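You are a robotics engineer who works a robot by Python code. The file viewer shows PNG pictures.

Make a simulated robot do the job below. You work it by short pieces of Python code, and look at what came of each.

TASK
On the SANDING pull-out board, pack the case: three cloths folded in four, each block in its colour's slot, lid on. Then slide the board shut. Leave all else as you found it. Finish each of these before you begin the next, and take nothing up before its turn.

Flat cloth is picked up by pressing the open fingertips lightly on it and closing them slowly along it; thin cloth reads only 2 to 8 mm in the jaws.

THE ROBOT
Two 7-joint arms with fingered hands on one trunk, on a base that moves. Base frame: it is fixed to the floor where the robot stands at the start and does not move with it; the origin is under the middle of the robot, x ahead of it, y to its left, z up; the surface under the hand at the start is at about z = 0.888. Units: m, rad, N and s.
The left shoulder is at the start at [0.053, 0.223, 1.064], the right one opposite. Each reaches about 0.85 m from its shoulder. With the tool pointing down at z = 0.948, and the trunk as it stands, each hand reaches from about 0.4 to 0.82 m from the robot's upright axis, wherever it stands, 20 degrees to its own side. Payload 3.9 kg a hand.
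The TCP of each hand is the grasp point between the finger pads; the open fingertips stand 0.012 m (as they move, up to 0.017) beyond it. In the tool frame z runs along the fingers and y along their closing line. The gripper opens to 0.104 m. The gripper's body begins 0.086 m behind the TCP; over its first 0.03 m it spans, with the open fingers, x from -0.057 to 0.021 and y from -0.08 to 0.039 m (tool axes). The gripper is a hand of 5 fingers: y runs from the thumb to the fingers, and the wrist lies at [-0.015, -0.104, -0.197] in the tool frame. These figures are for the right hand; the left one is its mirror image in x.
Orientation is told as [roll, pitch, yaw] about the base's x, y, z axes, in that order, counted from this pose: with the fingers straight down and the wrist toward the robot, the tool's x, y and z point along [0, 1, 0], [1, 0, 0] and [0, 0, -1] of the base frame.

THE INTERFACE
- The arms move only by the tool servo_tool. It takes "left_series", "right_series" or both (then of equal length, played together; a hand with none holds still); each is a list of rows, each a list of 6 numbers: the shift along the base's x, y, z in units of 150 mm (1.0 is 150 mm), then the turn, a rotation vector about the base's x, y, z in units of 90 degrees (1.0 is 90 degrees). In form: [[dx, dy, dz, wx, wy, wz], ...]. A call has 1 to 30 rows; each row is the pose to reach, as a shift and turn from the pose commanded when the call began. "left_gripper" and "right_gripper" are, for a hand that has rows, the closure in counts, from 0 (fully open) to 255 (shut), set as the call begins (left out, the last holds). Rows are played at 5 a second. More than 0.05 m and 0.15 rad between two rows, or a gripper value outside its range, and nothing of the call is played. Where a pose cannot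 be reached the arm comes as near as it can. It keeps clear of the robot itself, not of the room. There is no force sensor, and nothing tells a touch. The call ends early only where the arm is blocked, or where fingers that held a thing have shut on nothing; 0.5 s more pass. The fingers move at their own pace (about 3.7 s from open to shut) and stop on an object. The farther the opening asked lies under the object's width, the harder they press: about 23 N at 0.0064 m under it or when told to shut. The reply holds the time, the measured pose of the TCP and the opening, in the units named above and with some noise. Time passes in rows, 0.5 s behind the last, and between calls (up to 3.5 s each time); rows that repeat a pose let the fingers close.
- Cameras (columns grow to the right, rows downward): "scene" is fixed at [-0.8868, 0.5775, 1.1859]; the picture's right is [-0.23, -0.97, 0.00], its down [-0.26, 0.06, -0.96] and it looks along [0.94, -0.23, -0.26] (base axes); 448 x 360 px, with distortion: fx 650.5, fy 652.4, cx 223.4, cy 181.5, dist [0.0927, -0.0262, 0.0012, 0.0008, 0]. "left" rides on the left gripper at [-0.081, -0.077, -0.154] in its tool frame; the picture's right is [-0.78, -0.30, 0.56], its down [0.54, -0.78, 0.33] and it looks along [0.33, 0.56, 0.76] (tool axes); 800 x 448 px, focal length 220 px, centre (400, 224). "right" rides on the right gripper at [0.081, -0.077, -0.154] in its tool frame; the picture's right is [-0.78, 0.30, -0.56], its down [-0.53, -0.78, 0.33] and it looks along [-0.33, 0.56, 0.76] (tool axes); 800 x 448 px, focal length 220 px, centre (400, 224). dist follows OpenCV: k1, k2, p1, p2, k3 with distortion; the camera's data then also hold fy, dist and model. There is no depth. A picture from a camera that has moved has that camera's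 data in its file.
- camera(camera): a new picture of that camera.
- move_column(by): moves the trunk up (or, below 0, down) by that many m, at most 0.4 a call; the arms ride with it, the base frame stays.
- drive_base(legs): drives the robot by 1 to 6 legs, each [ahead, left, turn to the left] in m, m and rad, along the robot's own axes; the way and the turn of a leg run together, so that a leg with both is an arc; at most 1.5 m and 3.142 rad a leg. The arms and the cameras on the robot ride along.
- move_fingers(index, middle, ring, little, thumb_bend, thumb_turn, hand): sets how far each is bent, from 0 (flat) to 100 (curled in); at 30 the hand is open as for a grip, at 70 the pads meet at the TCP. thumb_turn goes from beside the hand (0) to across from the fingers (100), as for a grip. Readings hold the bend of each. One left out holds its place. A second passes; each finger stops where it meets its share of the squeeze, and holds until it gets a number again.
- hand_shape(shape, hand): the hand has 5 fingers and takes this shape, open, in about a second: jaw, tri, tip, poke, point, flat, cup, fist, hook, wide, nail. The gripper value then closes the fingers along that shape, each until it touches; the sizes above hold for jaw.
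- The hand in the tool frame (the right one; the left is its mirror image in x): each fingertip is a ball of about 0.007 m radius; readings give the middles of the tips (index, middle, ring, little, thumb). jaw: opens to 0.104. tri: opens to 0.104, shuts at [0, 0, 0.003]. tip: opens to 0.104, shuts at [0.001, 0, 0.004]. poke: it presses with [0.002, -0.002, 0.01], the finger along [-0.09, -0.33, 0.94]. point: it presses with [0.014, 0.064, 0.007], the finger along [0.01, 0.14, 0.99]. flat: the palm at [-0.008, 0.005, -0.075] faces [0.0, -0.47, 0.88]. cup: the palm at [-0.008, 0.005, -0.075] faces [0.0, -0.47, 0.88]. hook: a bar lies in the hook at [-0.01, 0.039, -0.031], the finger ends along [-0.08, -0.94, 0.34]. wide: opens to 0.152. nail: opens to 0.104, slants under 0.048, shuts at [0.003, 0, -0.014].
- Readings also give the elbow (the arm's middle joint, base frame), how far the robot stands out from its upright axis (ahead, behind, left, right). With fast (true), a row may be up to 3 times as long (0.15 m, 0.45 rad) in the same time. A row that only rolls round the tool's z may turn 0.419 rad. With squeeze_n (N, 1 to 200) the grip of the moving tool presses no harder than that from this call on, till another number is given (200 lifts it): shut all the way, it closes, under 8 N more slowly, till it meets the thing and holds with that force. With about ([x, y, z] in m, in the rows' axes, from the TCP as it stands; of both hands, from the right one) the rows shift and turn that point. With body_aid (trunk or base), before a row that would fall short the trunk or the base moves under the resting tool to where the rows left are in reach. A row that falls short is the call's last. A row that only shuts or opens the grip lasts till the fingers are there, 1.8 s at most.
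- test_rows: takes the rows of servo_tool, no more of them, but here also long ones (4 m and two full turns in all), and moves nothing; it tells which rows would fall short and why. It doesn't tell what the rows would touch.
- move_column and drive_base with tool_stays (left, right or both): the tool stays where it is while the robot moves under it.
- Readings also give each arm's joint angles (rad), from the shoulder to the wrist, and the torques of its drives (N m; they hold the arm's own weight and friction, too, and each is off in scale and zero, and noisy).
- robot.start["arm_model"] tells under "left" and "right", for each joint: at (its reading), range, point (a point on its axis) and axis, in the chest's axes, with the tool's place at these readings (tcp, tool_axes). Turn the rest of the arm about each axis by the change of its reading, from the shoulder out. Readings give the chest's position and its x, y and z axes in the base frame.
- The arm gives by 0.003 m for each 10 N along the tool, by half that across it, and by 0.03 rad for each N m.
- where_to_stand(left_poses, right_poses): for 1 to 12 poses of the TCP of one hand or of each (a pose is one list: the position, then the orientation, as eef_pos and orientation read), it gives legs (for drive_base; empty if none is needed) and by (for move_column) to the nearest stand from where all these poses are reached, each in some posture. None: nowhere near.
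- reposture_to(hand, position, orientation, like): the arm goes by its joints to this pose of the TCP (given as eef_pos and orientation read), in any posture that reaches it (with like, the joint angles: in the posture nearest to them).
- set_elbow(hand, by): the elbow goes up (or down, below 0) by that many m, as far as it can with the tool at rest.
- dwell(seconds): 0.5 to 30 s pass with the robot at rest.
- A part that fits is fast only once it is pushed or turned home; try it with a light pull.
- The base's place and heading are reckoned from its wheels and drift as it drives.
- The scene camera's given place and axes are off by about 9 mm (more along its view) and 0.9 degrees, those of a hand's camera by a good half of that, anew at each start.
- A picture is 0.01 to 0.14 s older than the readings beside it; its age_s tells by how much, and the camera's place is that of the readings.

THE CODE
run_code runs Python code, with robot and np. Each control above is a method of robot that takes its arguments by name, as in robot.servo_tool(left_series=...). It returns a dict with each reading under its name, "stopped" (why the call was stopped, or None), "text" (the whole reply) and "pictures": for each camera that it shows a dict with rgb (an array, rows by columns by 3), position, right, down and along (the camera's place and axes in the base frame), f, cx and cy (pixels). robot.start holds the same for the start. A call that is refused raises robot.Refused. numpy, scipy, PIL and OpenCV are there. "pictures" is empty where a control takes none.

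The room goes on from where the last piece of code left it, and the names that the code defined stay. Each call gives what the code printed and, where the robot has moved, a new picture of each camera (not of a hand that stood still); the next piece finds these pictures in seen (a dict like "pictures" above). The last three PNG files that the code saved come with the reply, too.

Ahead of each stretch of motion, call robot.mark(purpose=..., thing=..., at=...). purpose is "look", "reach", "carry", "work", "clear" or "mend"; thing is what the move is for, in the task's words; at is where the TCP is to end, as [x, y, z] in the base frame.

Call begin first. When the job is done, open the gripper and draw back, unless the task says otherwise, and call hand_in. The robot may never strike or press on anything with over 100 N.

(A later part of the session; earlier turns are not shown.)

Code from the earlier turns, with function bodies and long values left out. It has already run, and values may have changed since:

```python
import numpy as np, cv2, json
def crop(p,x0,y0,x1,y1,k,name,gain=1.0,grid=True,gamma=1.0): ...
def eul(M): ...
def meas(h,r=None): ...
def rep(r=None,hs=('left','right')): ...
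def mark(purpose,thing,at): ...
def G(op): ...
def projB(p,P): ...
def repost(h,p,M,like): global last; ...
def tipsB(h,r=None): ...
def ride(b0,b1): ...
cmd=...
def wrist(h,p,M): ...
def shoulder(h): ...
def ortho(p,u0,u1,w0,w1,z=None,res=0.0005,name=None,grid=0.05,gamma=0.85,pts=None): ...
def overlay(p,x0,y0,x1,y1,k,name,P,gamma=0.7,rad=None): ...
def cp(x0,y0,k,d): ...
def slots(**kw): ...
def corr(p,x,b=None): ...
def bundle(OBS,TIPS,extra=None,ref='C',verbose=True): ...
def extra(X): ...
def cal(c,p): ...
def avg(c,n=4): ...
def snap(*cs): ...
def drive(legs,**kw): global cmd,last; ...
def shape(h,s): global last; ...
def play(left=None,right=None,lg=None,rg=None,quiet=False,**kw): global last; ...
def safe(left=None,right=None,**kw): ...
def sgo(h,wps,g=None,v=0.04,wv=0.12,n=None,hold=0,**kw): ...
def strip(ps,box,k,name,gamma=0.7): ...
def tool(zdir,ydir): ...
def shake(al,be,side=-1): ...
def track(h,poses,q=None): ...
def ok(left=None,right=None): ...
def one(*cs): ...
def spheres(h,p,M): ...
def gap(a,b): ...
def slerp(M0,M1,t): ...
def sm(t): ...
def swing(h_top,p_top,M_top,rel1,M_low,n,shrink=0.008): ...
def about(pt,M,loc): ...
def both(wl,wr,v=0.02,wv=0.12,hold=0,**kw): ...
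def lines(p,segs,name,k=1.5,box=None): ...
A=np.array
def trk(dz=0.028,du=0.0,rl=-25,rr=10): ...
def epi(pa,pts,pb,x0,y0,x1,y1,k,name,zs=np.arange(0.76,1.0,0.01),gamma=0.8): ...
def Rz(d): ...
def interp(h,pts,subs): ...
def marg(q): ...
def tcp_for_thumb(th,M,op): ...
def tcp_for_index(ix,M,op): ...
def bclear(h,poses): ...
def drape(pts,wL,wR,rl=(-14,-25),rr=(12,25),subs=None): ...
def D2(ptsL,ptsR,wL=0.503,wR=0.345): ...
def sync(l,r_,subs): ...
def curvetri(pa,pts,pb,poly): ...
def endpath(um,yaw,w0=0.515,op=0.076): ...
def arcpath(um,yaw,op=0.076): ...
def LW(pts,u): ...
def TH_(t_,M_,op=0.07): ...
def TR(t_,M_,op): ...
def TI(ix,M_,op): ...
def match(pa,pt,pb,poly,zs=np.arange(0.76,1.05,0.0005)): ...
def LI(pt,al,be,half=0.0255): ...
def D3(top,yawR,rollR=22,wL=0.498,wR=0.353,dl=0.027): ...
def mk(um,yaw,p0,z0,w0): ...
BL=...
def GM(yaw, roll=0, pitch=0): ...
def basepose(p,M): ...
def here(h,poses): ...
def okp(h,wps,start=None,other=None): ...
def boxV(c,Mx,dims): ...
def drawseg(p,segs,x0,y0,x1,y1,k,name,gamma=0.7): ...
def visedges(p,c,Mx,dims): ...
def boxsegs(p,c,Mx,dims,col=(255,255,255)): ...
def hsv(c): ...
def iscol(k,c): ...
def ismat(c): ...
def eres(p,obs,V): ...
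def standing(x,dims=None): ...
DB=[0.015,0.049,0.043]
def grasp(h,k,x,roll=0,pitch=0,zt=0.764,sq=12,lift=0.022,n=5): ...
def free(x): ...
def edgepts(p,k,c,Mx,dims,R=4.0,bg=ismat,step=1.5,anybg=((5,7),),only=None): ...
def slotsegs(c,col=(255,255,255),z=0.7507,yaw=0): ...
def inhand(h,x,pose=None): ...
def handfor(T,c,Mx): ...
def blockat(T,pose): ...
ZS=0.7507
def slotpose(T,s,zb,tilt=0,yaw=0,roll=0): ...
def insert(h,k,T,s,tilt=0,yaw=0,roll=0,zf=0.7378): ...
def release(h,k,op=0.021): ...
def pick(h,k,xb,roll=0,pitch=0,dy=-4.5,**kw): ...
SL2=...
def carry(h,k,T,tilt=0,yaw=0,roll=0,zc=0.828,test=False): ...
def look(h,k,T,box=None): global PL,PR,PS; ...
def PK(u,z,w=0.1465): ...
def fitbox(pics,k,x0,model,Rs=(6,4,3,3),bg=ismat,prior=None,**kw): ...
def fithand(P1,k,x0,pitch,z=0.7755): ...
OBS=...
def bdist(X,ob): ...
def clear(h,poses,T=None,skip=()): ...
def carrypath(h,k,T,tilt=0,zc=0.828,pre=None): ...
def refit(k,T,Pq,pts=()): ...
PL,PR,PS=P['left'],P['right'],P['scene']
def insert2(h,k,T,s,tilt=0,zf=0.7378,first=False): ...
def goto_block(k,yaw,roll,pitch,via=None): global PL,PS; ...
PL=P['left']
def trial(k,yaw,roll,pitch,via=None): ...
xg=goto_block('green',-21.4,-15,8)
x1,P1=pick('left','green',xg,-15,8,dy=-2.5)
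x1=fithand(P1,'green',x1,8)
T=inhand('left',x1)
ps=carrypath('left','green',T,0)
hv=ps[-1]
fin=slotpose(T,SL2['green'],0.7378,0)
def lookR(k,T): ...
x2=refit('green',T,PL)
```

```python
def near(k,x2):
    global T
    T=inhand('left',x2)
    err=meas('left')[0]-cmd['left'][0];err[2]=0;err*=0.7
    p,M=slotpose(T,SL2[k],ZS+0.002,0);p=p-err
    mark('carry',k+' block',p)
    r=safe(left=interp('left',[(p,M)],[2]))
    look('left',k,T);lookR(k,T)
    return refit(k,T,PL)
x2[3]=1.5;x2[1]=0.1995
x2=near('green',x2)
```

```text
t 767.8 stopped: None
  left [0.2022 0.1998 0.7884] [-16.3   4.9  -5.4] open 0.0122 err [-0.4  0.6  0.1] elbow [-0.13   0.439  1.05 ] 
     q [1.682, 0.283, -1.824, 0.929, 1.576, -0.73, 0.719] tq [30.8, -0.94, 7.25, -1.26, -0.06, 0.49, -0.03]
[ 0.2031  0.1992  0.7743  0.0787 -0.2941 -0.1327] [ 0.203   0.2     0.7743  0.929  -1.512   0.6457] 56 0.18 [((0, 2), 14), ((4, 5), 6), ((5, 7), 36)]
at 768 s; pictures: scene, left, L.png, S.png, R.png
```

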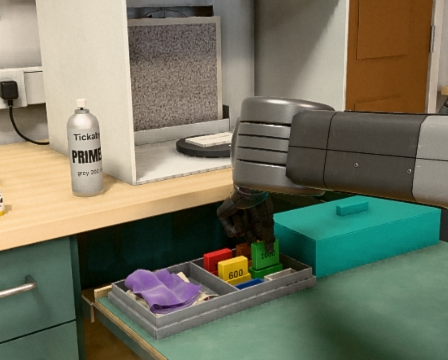

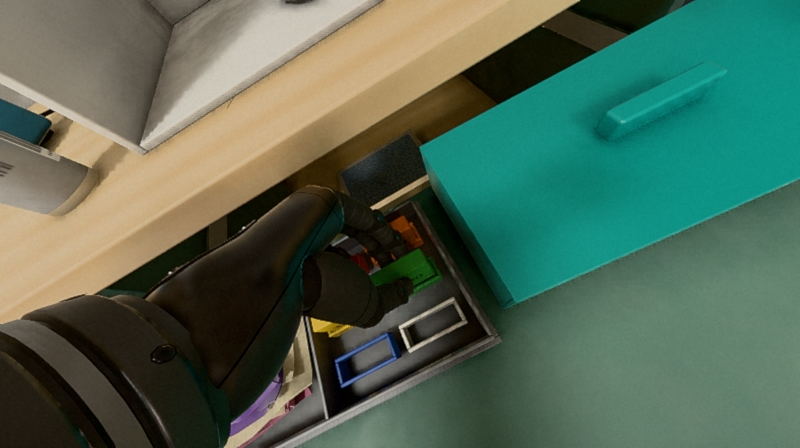

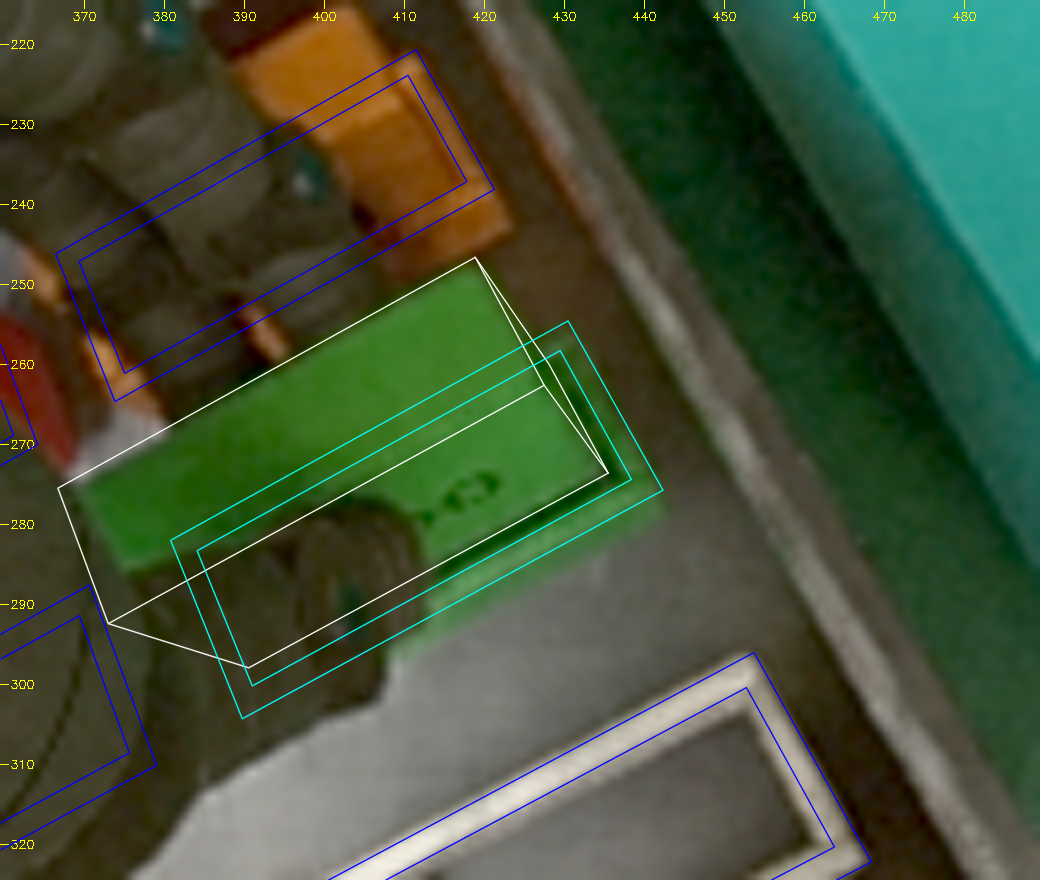

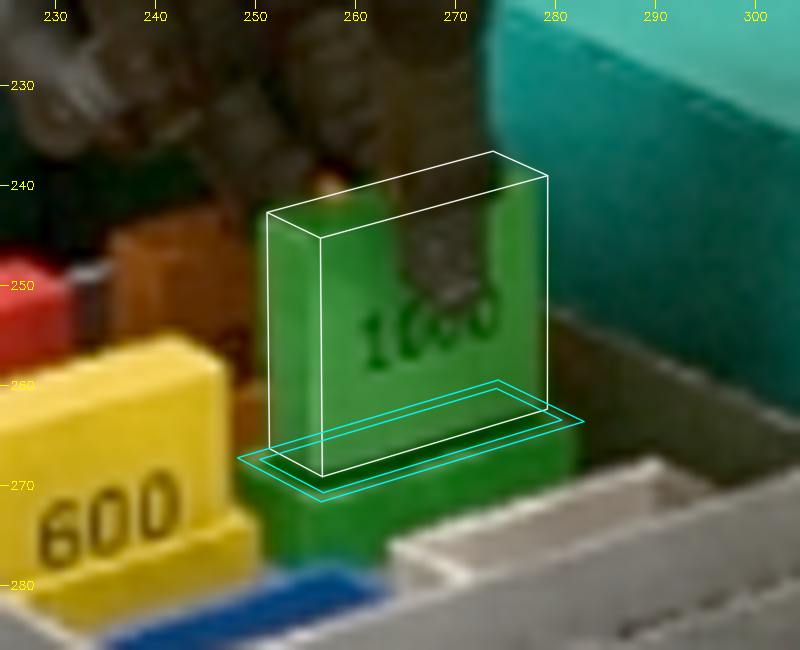

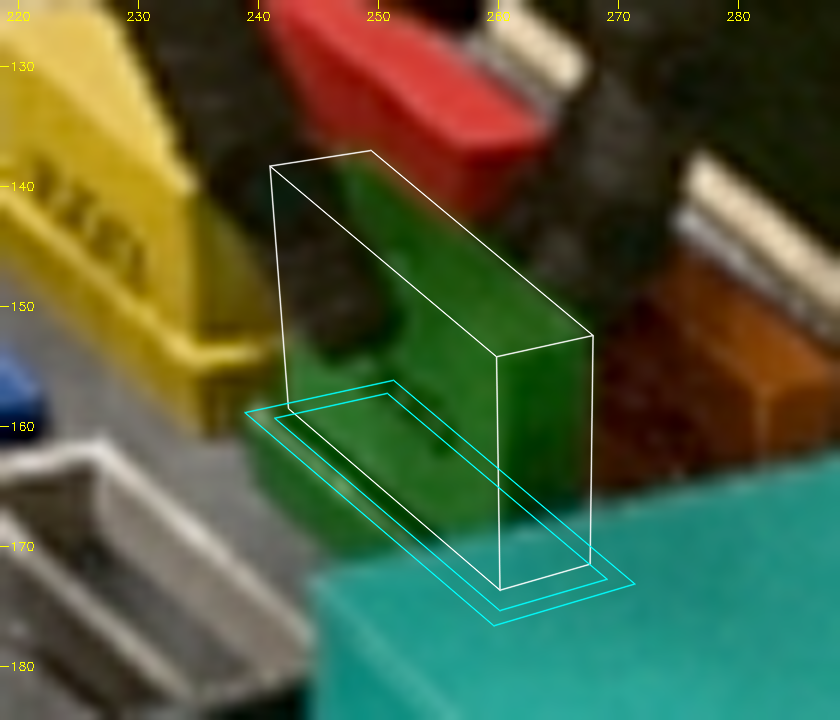

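```python
x2[3]=0.6;x2[4]=-0.9;x2[5]=0.2
T=inhand('left',x2)
r=insert2('left','green',T,SL2['green'],0,first=True)
look('left','green',T);lookR('green',T)
```

```text
t 769.2 stopped: None
  left [0.2018 0.1988 0.7742] [-16.9   5.9  -5.5] open 0.0116 err [-1.1  0.5  0.8] elbow [-0.13   0.434  1.04 ] 
     q [1.649, 0.265, -1.806, 0.885, 1.593, -0.73, 0.682] tq [29.72, -1.22, 7.12, -1.17, 0.02, 0.57, -0.07]
at 769 s; pictures: scene, left, L.png, S.png, R.png
```

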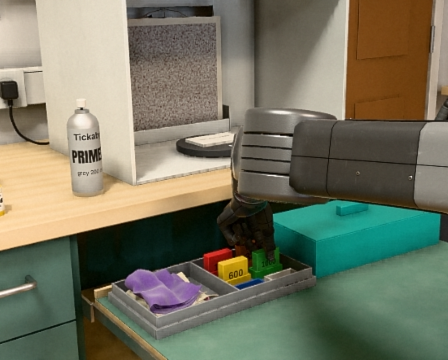

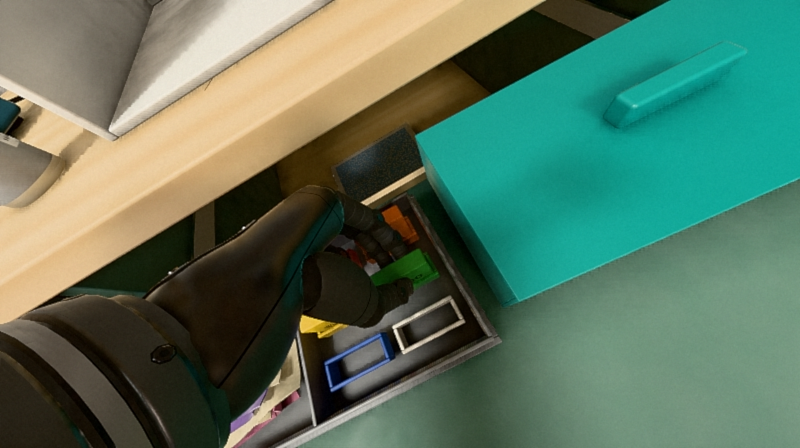

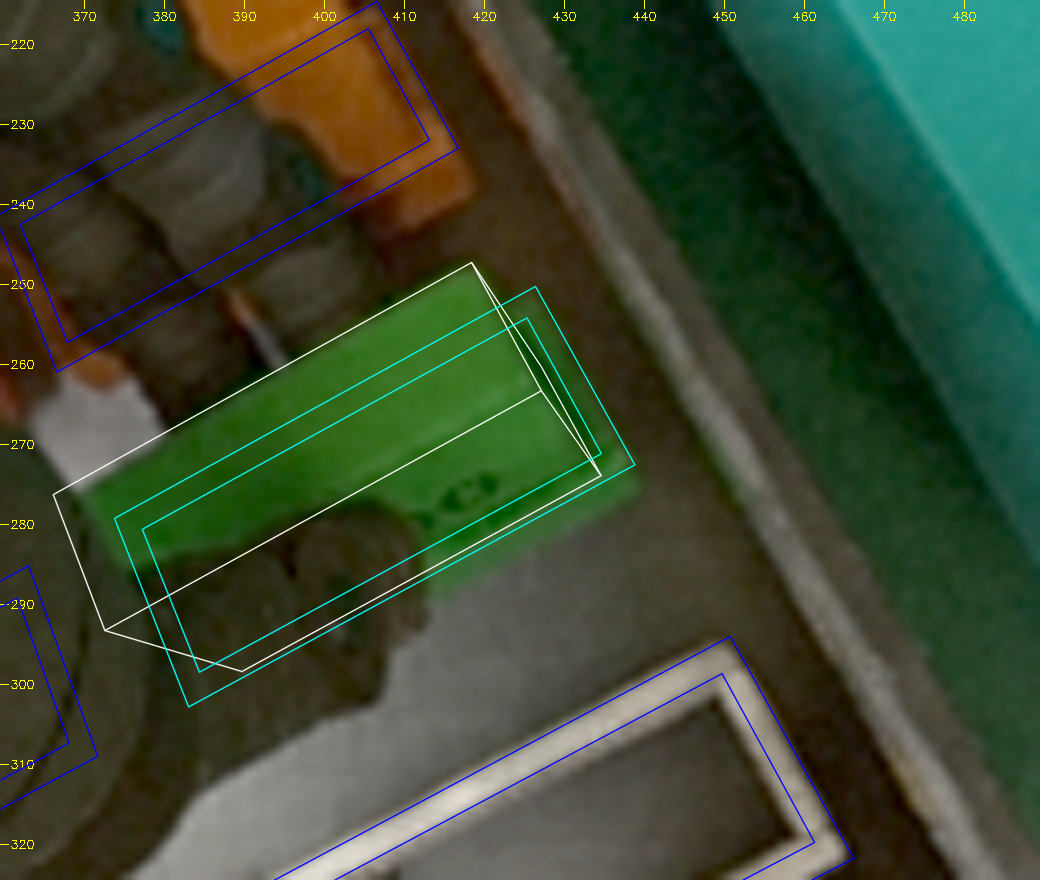

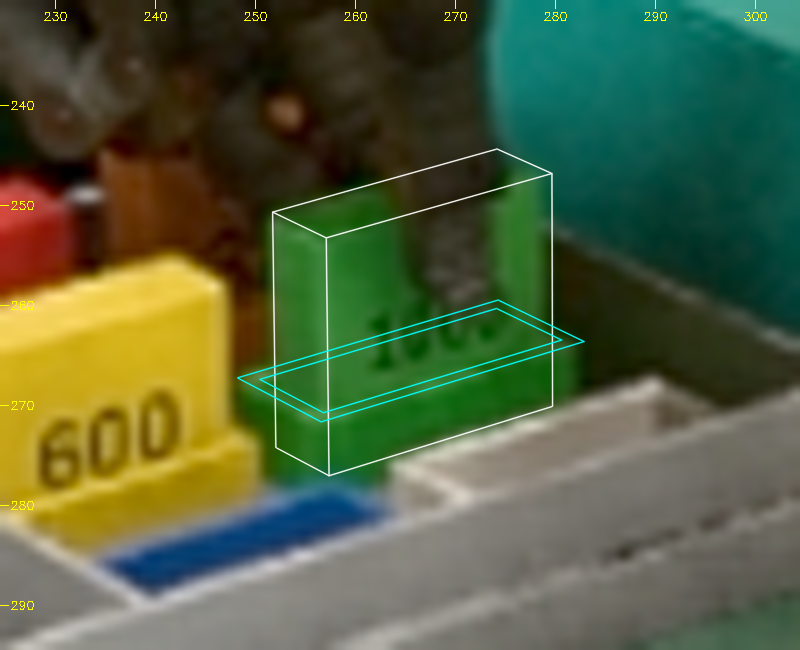

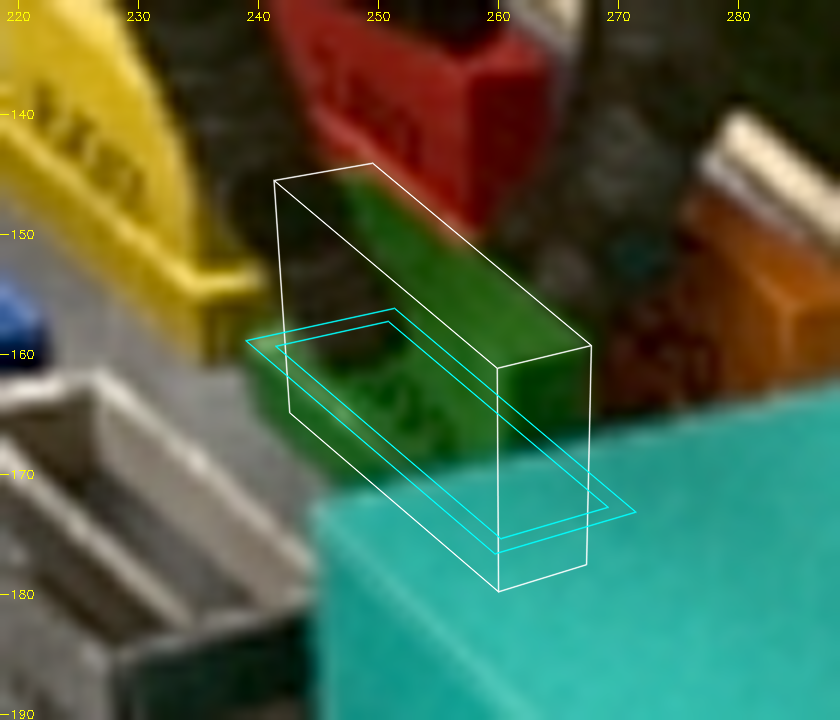

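```python
r=release('left','green')
OBS['green']=(A([*SL2['green'],0.7585]),np.eye(3),A(DB))
p0,M0=cmd['left']
for ro,pi in [(0,0),(-8,0),(-12,0),(-15,0),(-20,0),(-12,-5)]:
    M=GM(-14.6-4.5,ro,pi)
    via=[(A([p0[0]-0.035,p0[1]+0.003,0.828]),slerp(M0,M,0.08)),(A([0.07,0.165,0.832]),slerp(M0,M,0.3))]
    print(ro,pi,trial('white',-14.6,ro,pi,via)[:200])
crop(one('scene')['scene'],185,225,325,300,7,'S.png',gamma=0.7)
```

```text
0 0 OK
-8 0 OK
-12 0 OK
-15 0 OK
-20 0 OK
-12 -5 OK
at 771 s; pictures: scene, left, S.png
```

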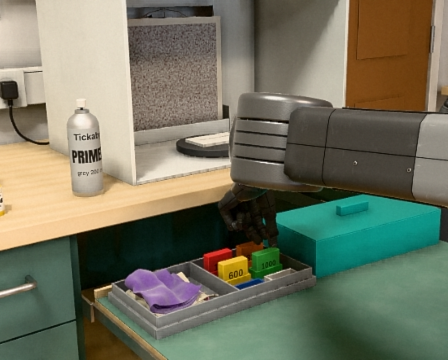

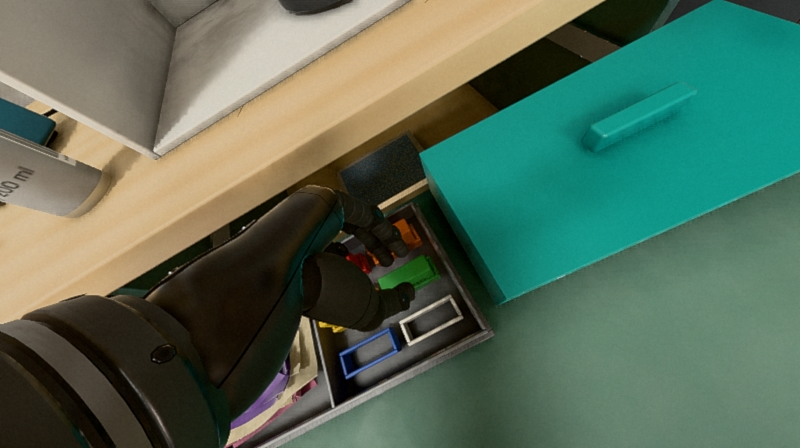

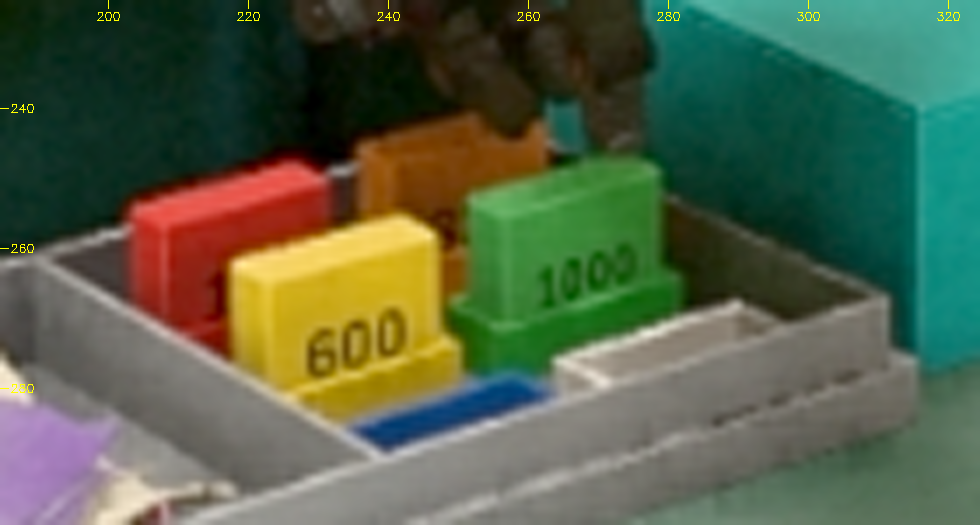

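```python
M=GM(-14.6-4.5,-12,0)
via=[(A([p0[0]-0.035,p0[1]+0.003,0.828]),slerp(M0,M,0.08)),(A([0.07,0.165,0.832]),slerp(M0,M,0.3))]
try: print(gap([(A([-0.19,-0.108,0.802]),M)],[cmd['right']]))
except Exception as e: print(e)
rep()
```

```text
spheres() missing 1 required positional argument: 'M'
t 771.4 stopped: None
  left [0.1981 0.1987 0.8017] [-16.9   5.9  -5.5] open 0.0203 err [-0.9  0.4  0.3] elbow [-0.131  0.443  1.055] 
     q [1.696, 0.295, -1.794, 0.949, 1.58, -0.77, 0.721] tq [29.65, -0.89, 7.6, -1.42, 0.02, 0.42, -0.09]
  right [ 0.1005 -0.1402  0.9199] [ 15.2 -15.2  19.7] open 0.0248 err [ 0.5 -0.2 -0.1] elbow [-0.296 -0.364  1.016] 
     q [1.344, 1.098, -1.033, 1.614, 1.576, -0.843, 0.112] tq [10.3, 2.92, 4.87, 1.51, 0.24, 0.91, -0.16]
at 771 s; pictures: none, as the robot has not moved
```

```python
print(gap((A([-0.19,-0.108,0.802]),M),cmd['right']))
xw=goto_block('white',-14.6,-12,0,via)
```

```text
0.18359790221949443
16 {}
t 775.1 stopped: None
  left [-0.1911 -0.108   0.803 ] [-12.2   0.  -18.9] open 0.0386 err [-1.1  0.   1. ] elbow [-0.149  0.258  0.989] 
     q [1.477, -0.274, -1.653, 1.772, 0.665, -1.52, 1.805] tq [18.56, -2.45, 8.41, 2.37, -0.63, 0.14, 0.04]
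[ -0.188   -0.1089 -14.5853] 64 0.26 [(0, 2), (0, 4), (3, 7), (4, 5), (5, 7)]
at 775 s; pictures: scene, left, L.png, S.png
```

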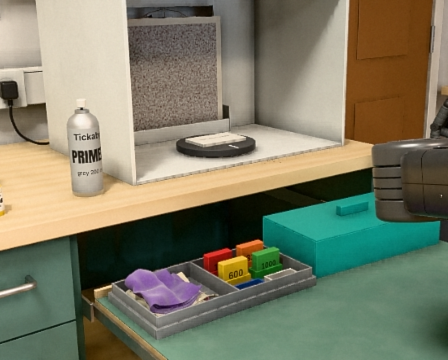

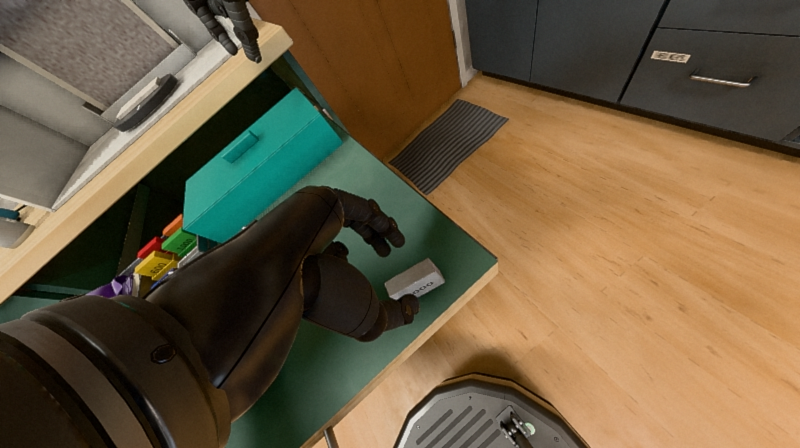

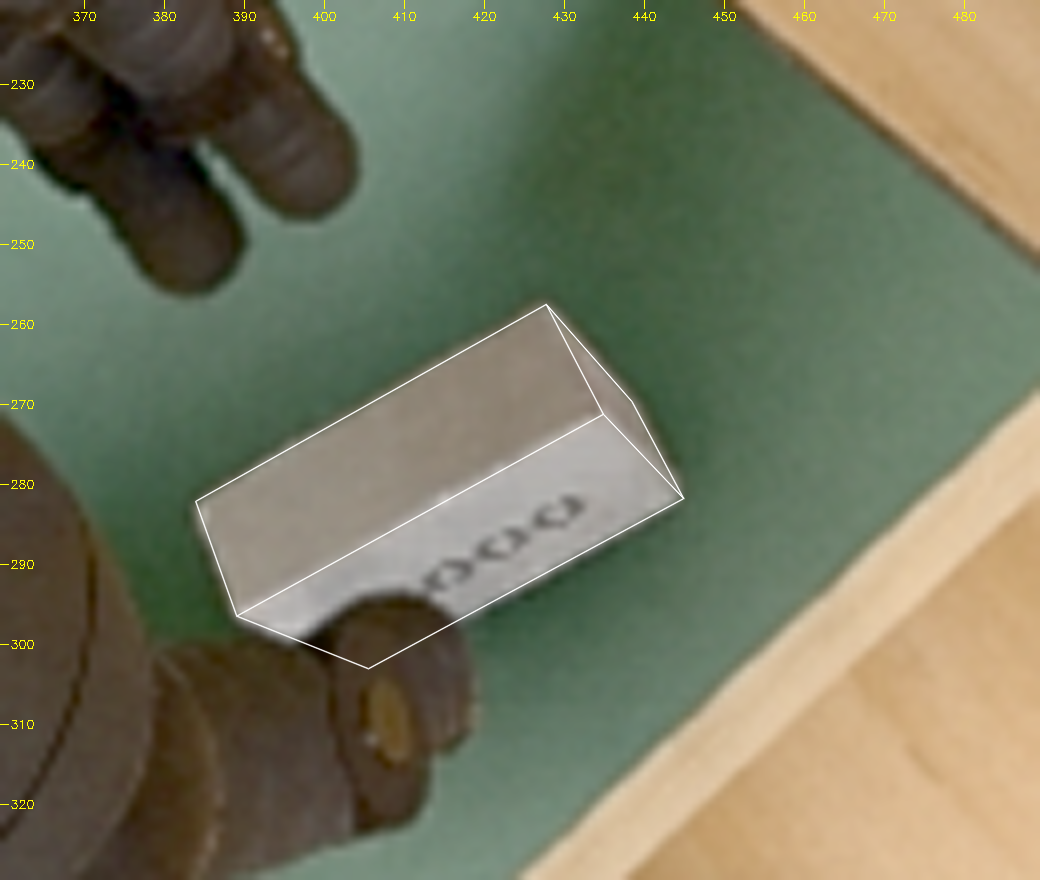

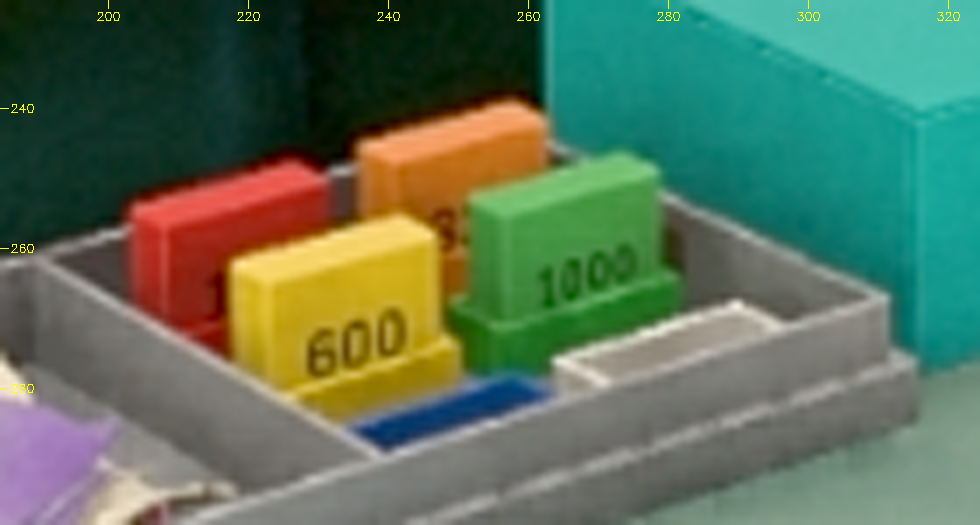

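```python
x1,P1=pick('left','white',xw,-12,0,dy=-3)
x1=fithand(P1,'white',x1,0)
T=inhand('left',x1);print(T[0])
OBS.pop('white')
ps=carrypath('left','white',T,0)
print(len(ps),clear('left',ps,T),ok(left=ps))
print(np.round([p for p,M in ps],3))
hv=ps[-1];print(hv[0],eul(hv[1]))
fin=slotpose(T,SL2['white'],0.7378,0);print(fin[0],clear('left',[hv,fin],T))
```

```text
t 779.7 stopped: None
  left [-0.1885 -0.1088  0.7899] [-12.1   0.1 -17.7] open 0.01 err [-1.5 -0.1  0.2] elbow [-0.167  0.26   0.941] 
     q [1.304, -0.269, -1.588, 1.745, 0.525, -1.593, 1.693] tq [17.28, -4.79, 8.02, 2.95, -0.68, 0.15, 0.01]
[[-0.0078, 0.0105, 0.0044], [0.0095, 0.0115, 0.0033], [0.0248, -0.005, -0.0651], [0.037, -0.0057, -0.0695], [-0.0003, -0.0131, 0.0032]]
lifted [ -0.1886  -0.1091   0.7755  -0.3515  -0.7679 -15.4108] 32 0.1 [(0, 2), (0, 4), (4, 5)]
lifted [ -0.1886  -0.1091   0.7755  -0.3514  -0.7676 -15.4108] 32 0.1 [(0, 2), (0, 4), (4, 5)]
[0.0027 0.     0.0142]
17 {'case': -0.006, 'green': 0.026} OK
[[-0.18  -0.109  0.808]
 [-0.162 -0.093  0.822]
 [-0.14  -0.067  0.823]
 [-0.117 -0.04   0.823]
 [-0.094 -0.013  0.824]
 [-0.072  0.014  0.824]
 [-0.049  0.041  0.825]
 [-0.026  0.068  0.825]
 [-0.004  0.095  0.826]
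 [ 0.019  0.122  0.826]
 [ 0.042  0.148  0.827]
 [ 0.064  0.175  0.828]
 [ 0.088  0.199  0.828]
 [ 0.123  0.199  0.824]
 [ 0.153  0.199  0.807]
 [ 0.159  0.199  0.793]
 [ 0.159  0.199  0.793]]
[0.1592 0.199  0.7926] [-11.769    0.8956  -2.2884]
[0.1592 0.199  0.7737] {'case': -0.015, 'yellow': 0.028, 'green': 0.014}
at 780 s; pictures: scene, left, L.png
```

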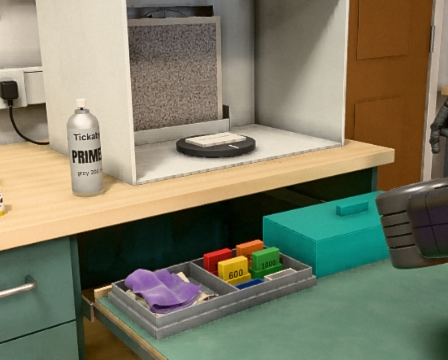

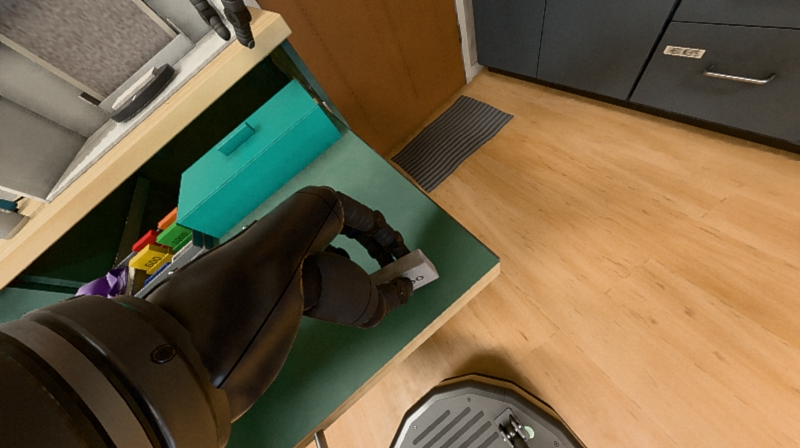

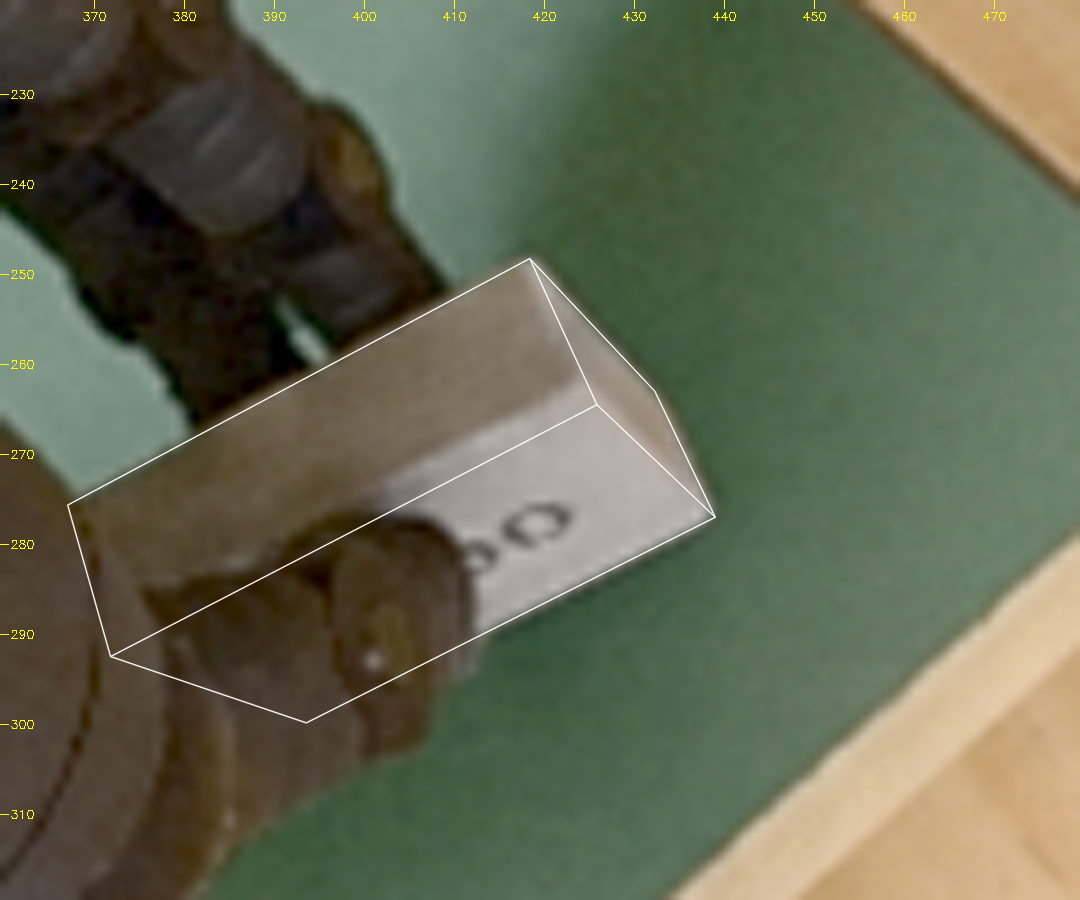

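```python
mark('carry','white block',hv[0])
r=safe(left=ps)
look('left','white',T);lookR('white',T)
try: x2=refit('white',T,PL)
except Exception as e: print(e)
```

```text
t 783.4 stopped: None
  left [0.1584 0.1993 0.7935] [-11.8   0.7  -2.4] open 0.0086 err [-0.8  0.3  0.9] elbow [-0.153  0.479  0.981] 
     q [1.426, 0.41, -1.34, 1.312, 0.897, -1.054, 0.998] tq [27.2, -0.78, 8.5, 2.8, -0.41, 0.45, 0.04]
[ 0.1582  0.1991  0.7791 -0.0422 -0.2065 -0.1174] [ 0.1582  0.1997  0.7791  0.4149 -0.0873 -0.0103] 19 0.13 [((0, 2), 0), ((4, 5), 4), ((5, 7), 15)]
at 783 s; pictures: scene, left, L.png, S.png, R.png
```

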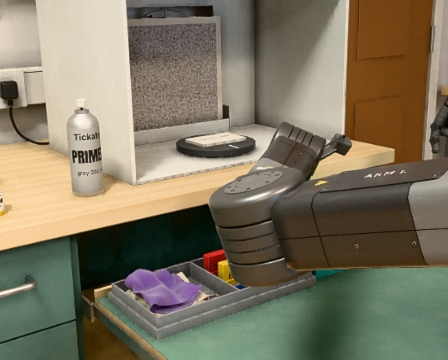

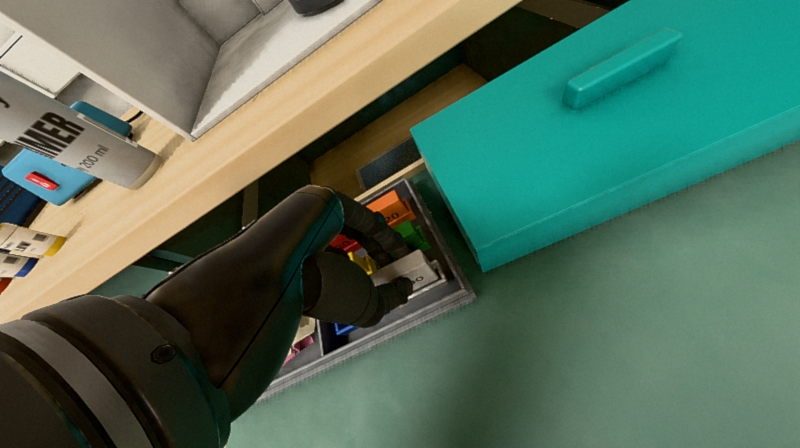

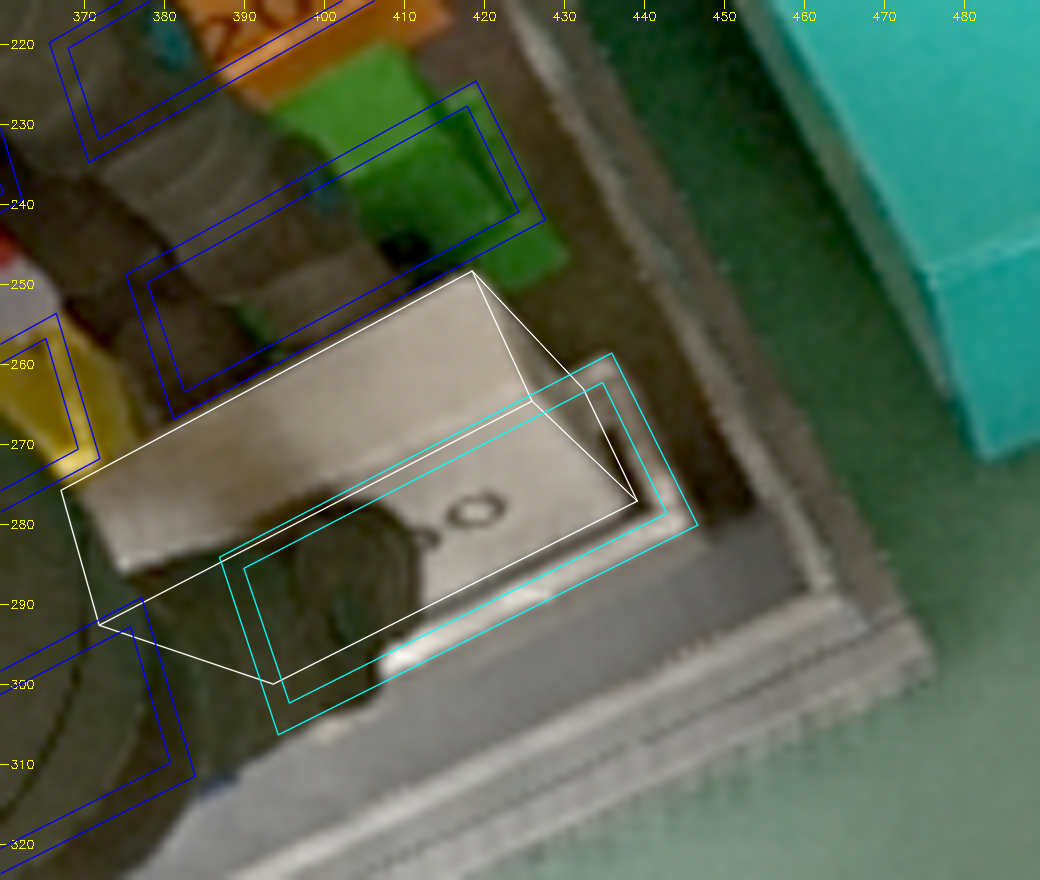

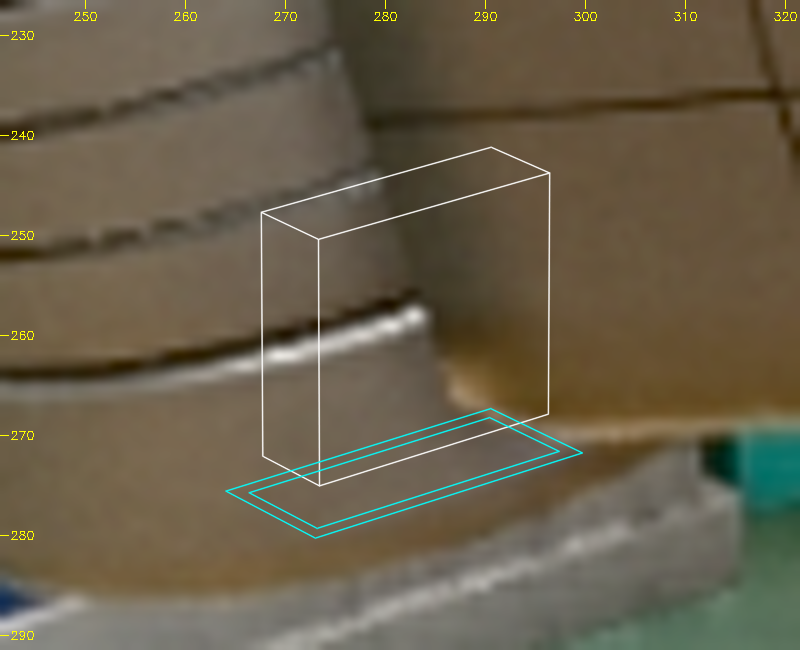

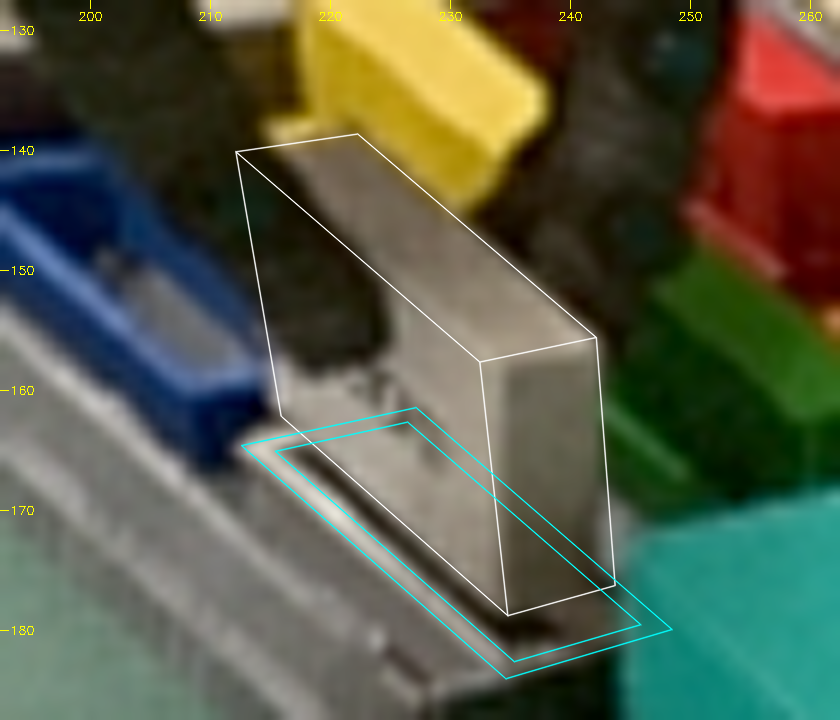

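```python
x2[1]=0.1994;x2[3]=0.3
T=inhand('left',x2)
r=insert2('left','white',T,SL2['white'],0,first=True)
look('left','white',T);lookR('white',T)
```

```text
t 784.8 stopped: None
  left [0.1588 0.1987 0.7738] [-11.9   0.7  -2.4] open 0.0086 err [-1.   0.1  0.1] elbow [-0.155  0.476  0.971] 
     q [1.395, 0.401, -1.347, 1.292, 0.873, -1.021, 1.0] tq [27.31, -0.69, 8.4, 2.63, -0.36, 0.49, -0.06]
at 785 s; pictures: scene, left, L.png, S.png, R.png
```

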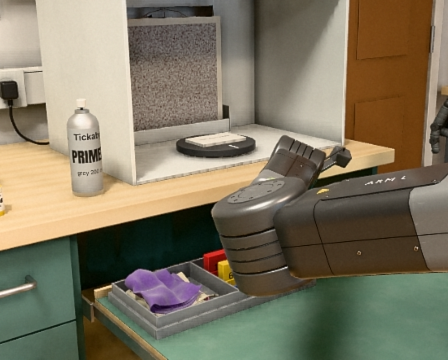

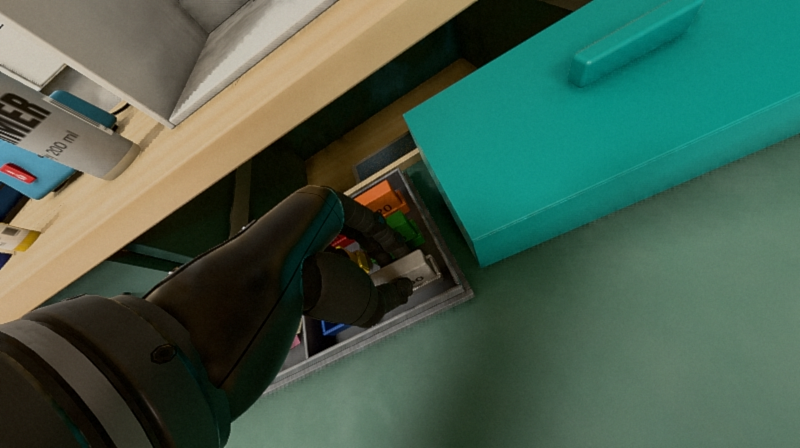

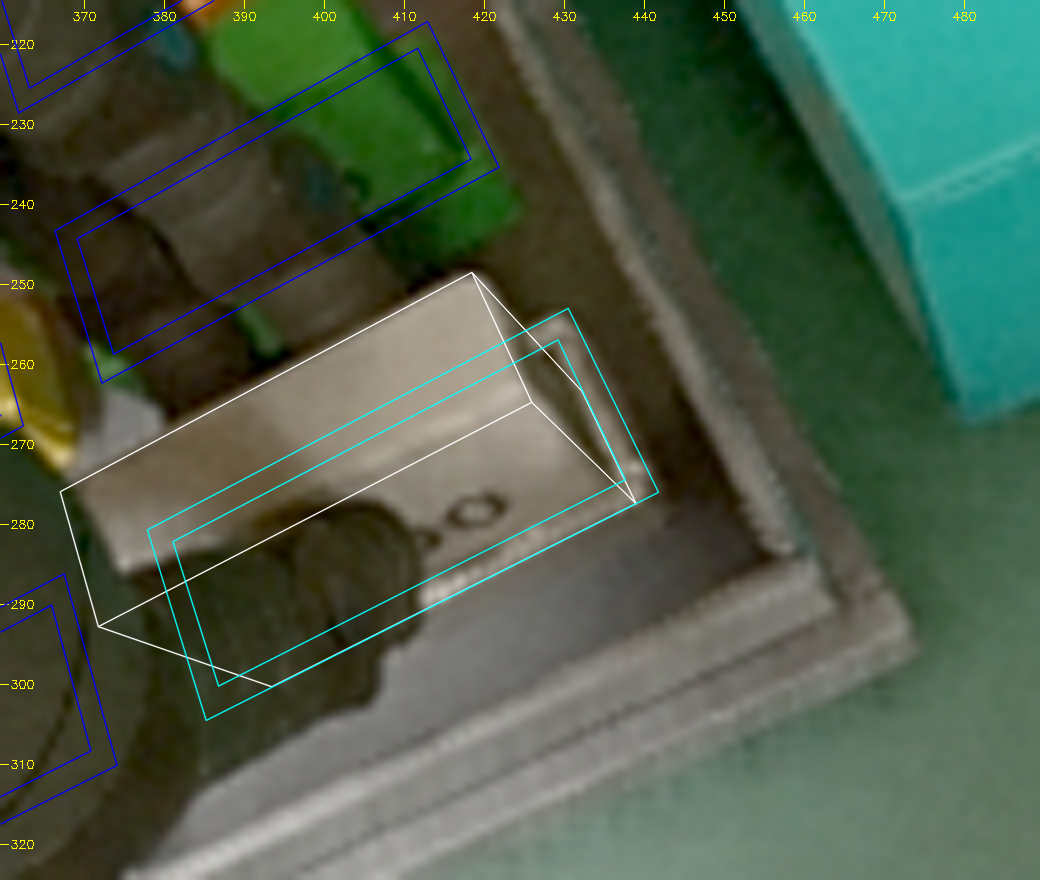

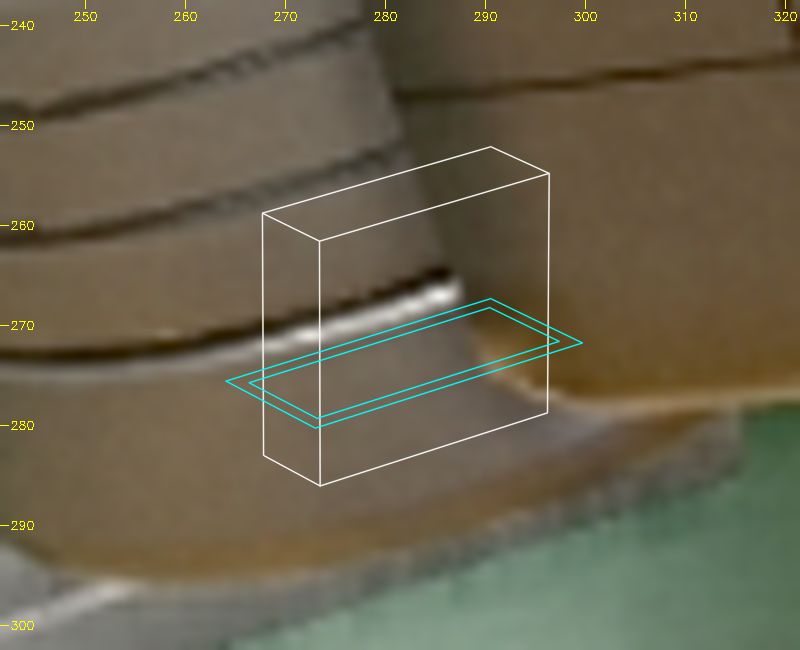

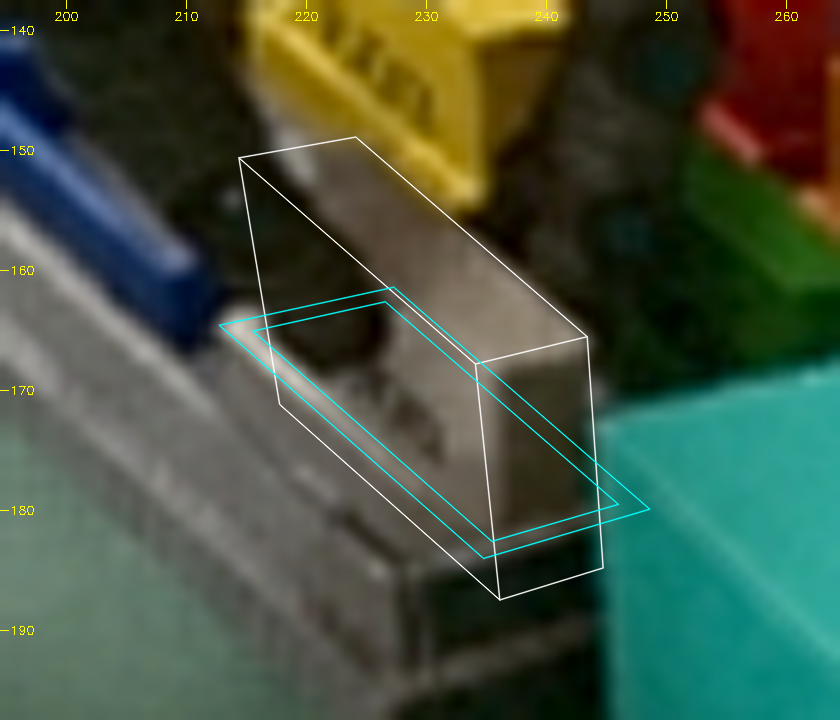

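```python
r=release('left','white')
OBS['white']=(A([*SL2['white'],0.7585]),np.eye(3),A(DB))
BL['blue']=((-0.1418,0.1118),9.9)
for ro,pi in [(0,0),(-5,0),(-10,0),(0,4),(-10,4)]:
    print(ro,pi,trial('blue',9.9,ro,pi)[:200])
```

```text
0 0 OK
-5 0 OK
-10 0 OK
0 4 OK
-10 4 OK
at 787 s; pictures: scene, left
```

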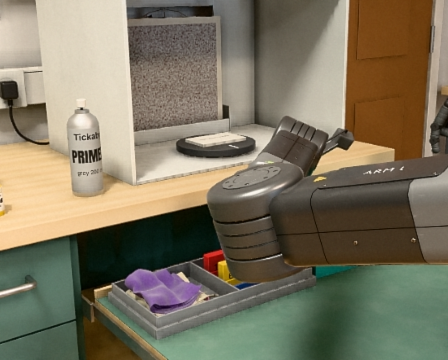

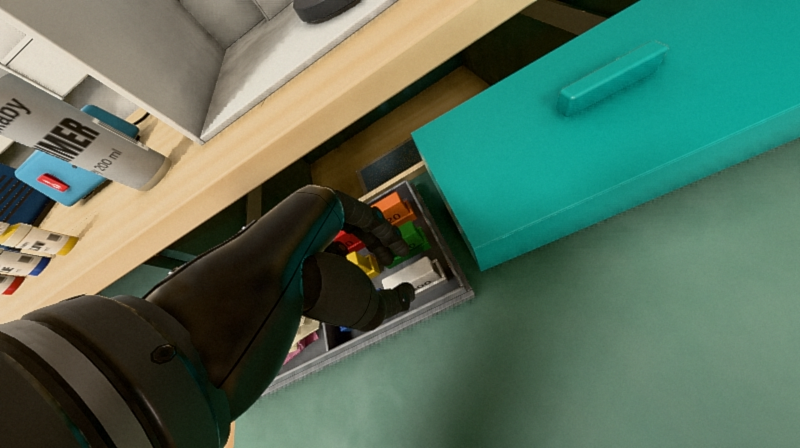

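```python
xb=goto_block('blue',9.9+1.5,-5,0)
```

```text
11 {}
t 789.4 stopped: None
  left [-0.1431  0.112   0.8024] [-5.2 -0.1  6.8] open 0.0367 err [-1.3  0.2  0.4] elbow [-0.132  0.412  1.001] 
     q [1.524, 0.199, -1.676, 2.232, 0.733, -1.857, 2.105] tq [19.09, -0.64, 7.72, 1.51, -0.49, -0.13, -0.07]
[-0.1406  0.1113  9.9499] 76 0.18 [(0, 2), (0, 4), (2, 3), (3, 7), (4, 5), (5, 7)]
at 789 s; pictures: scene, left, L.png, S.png
```

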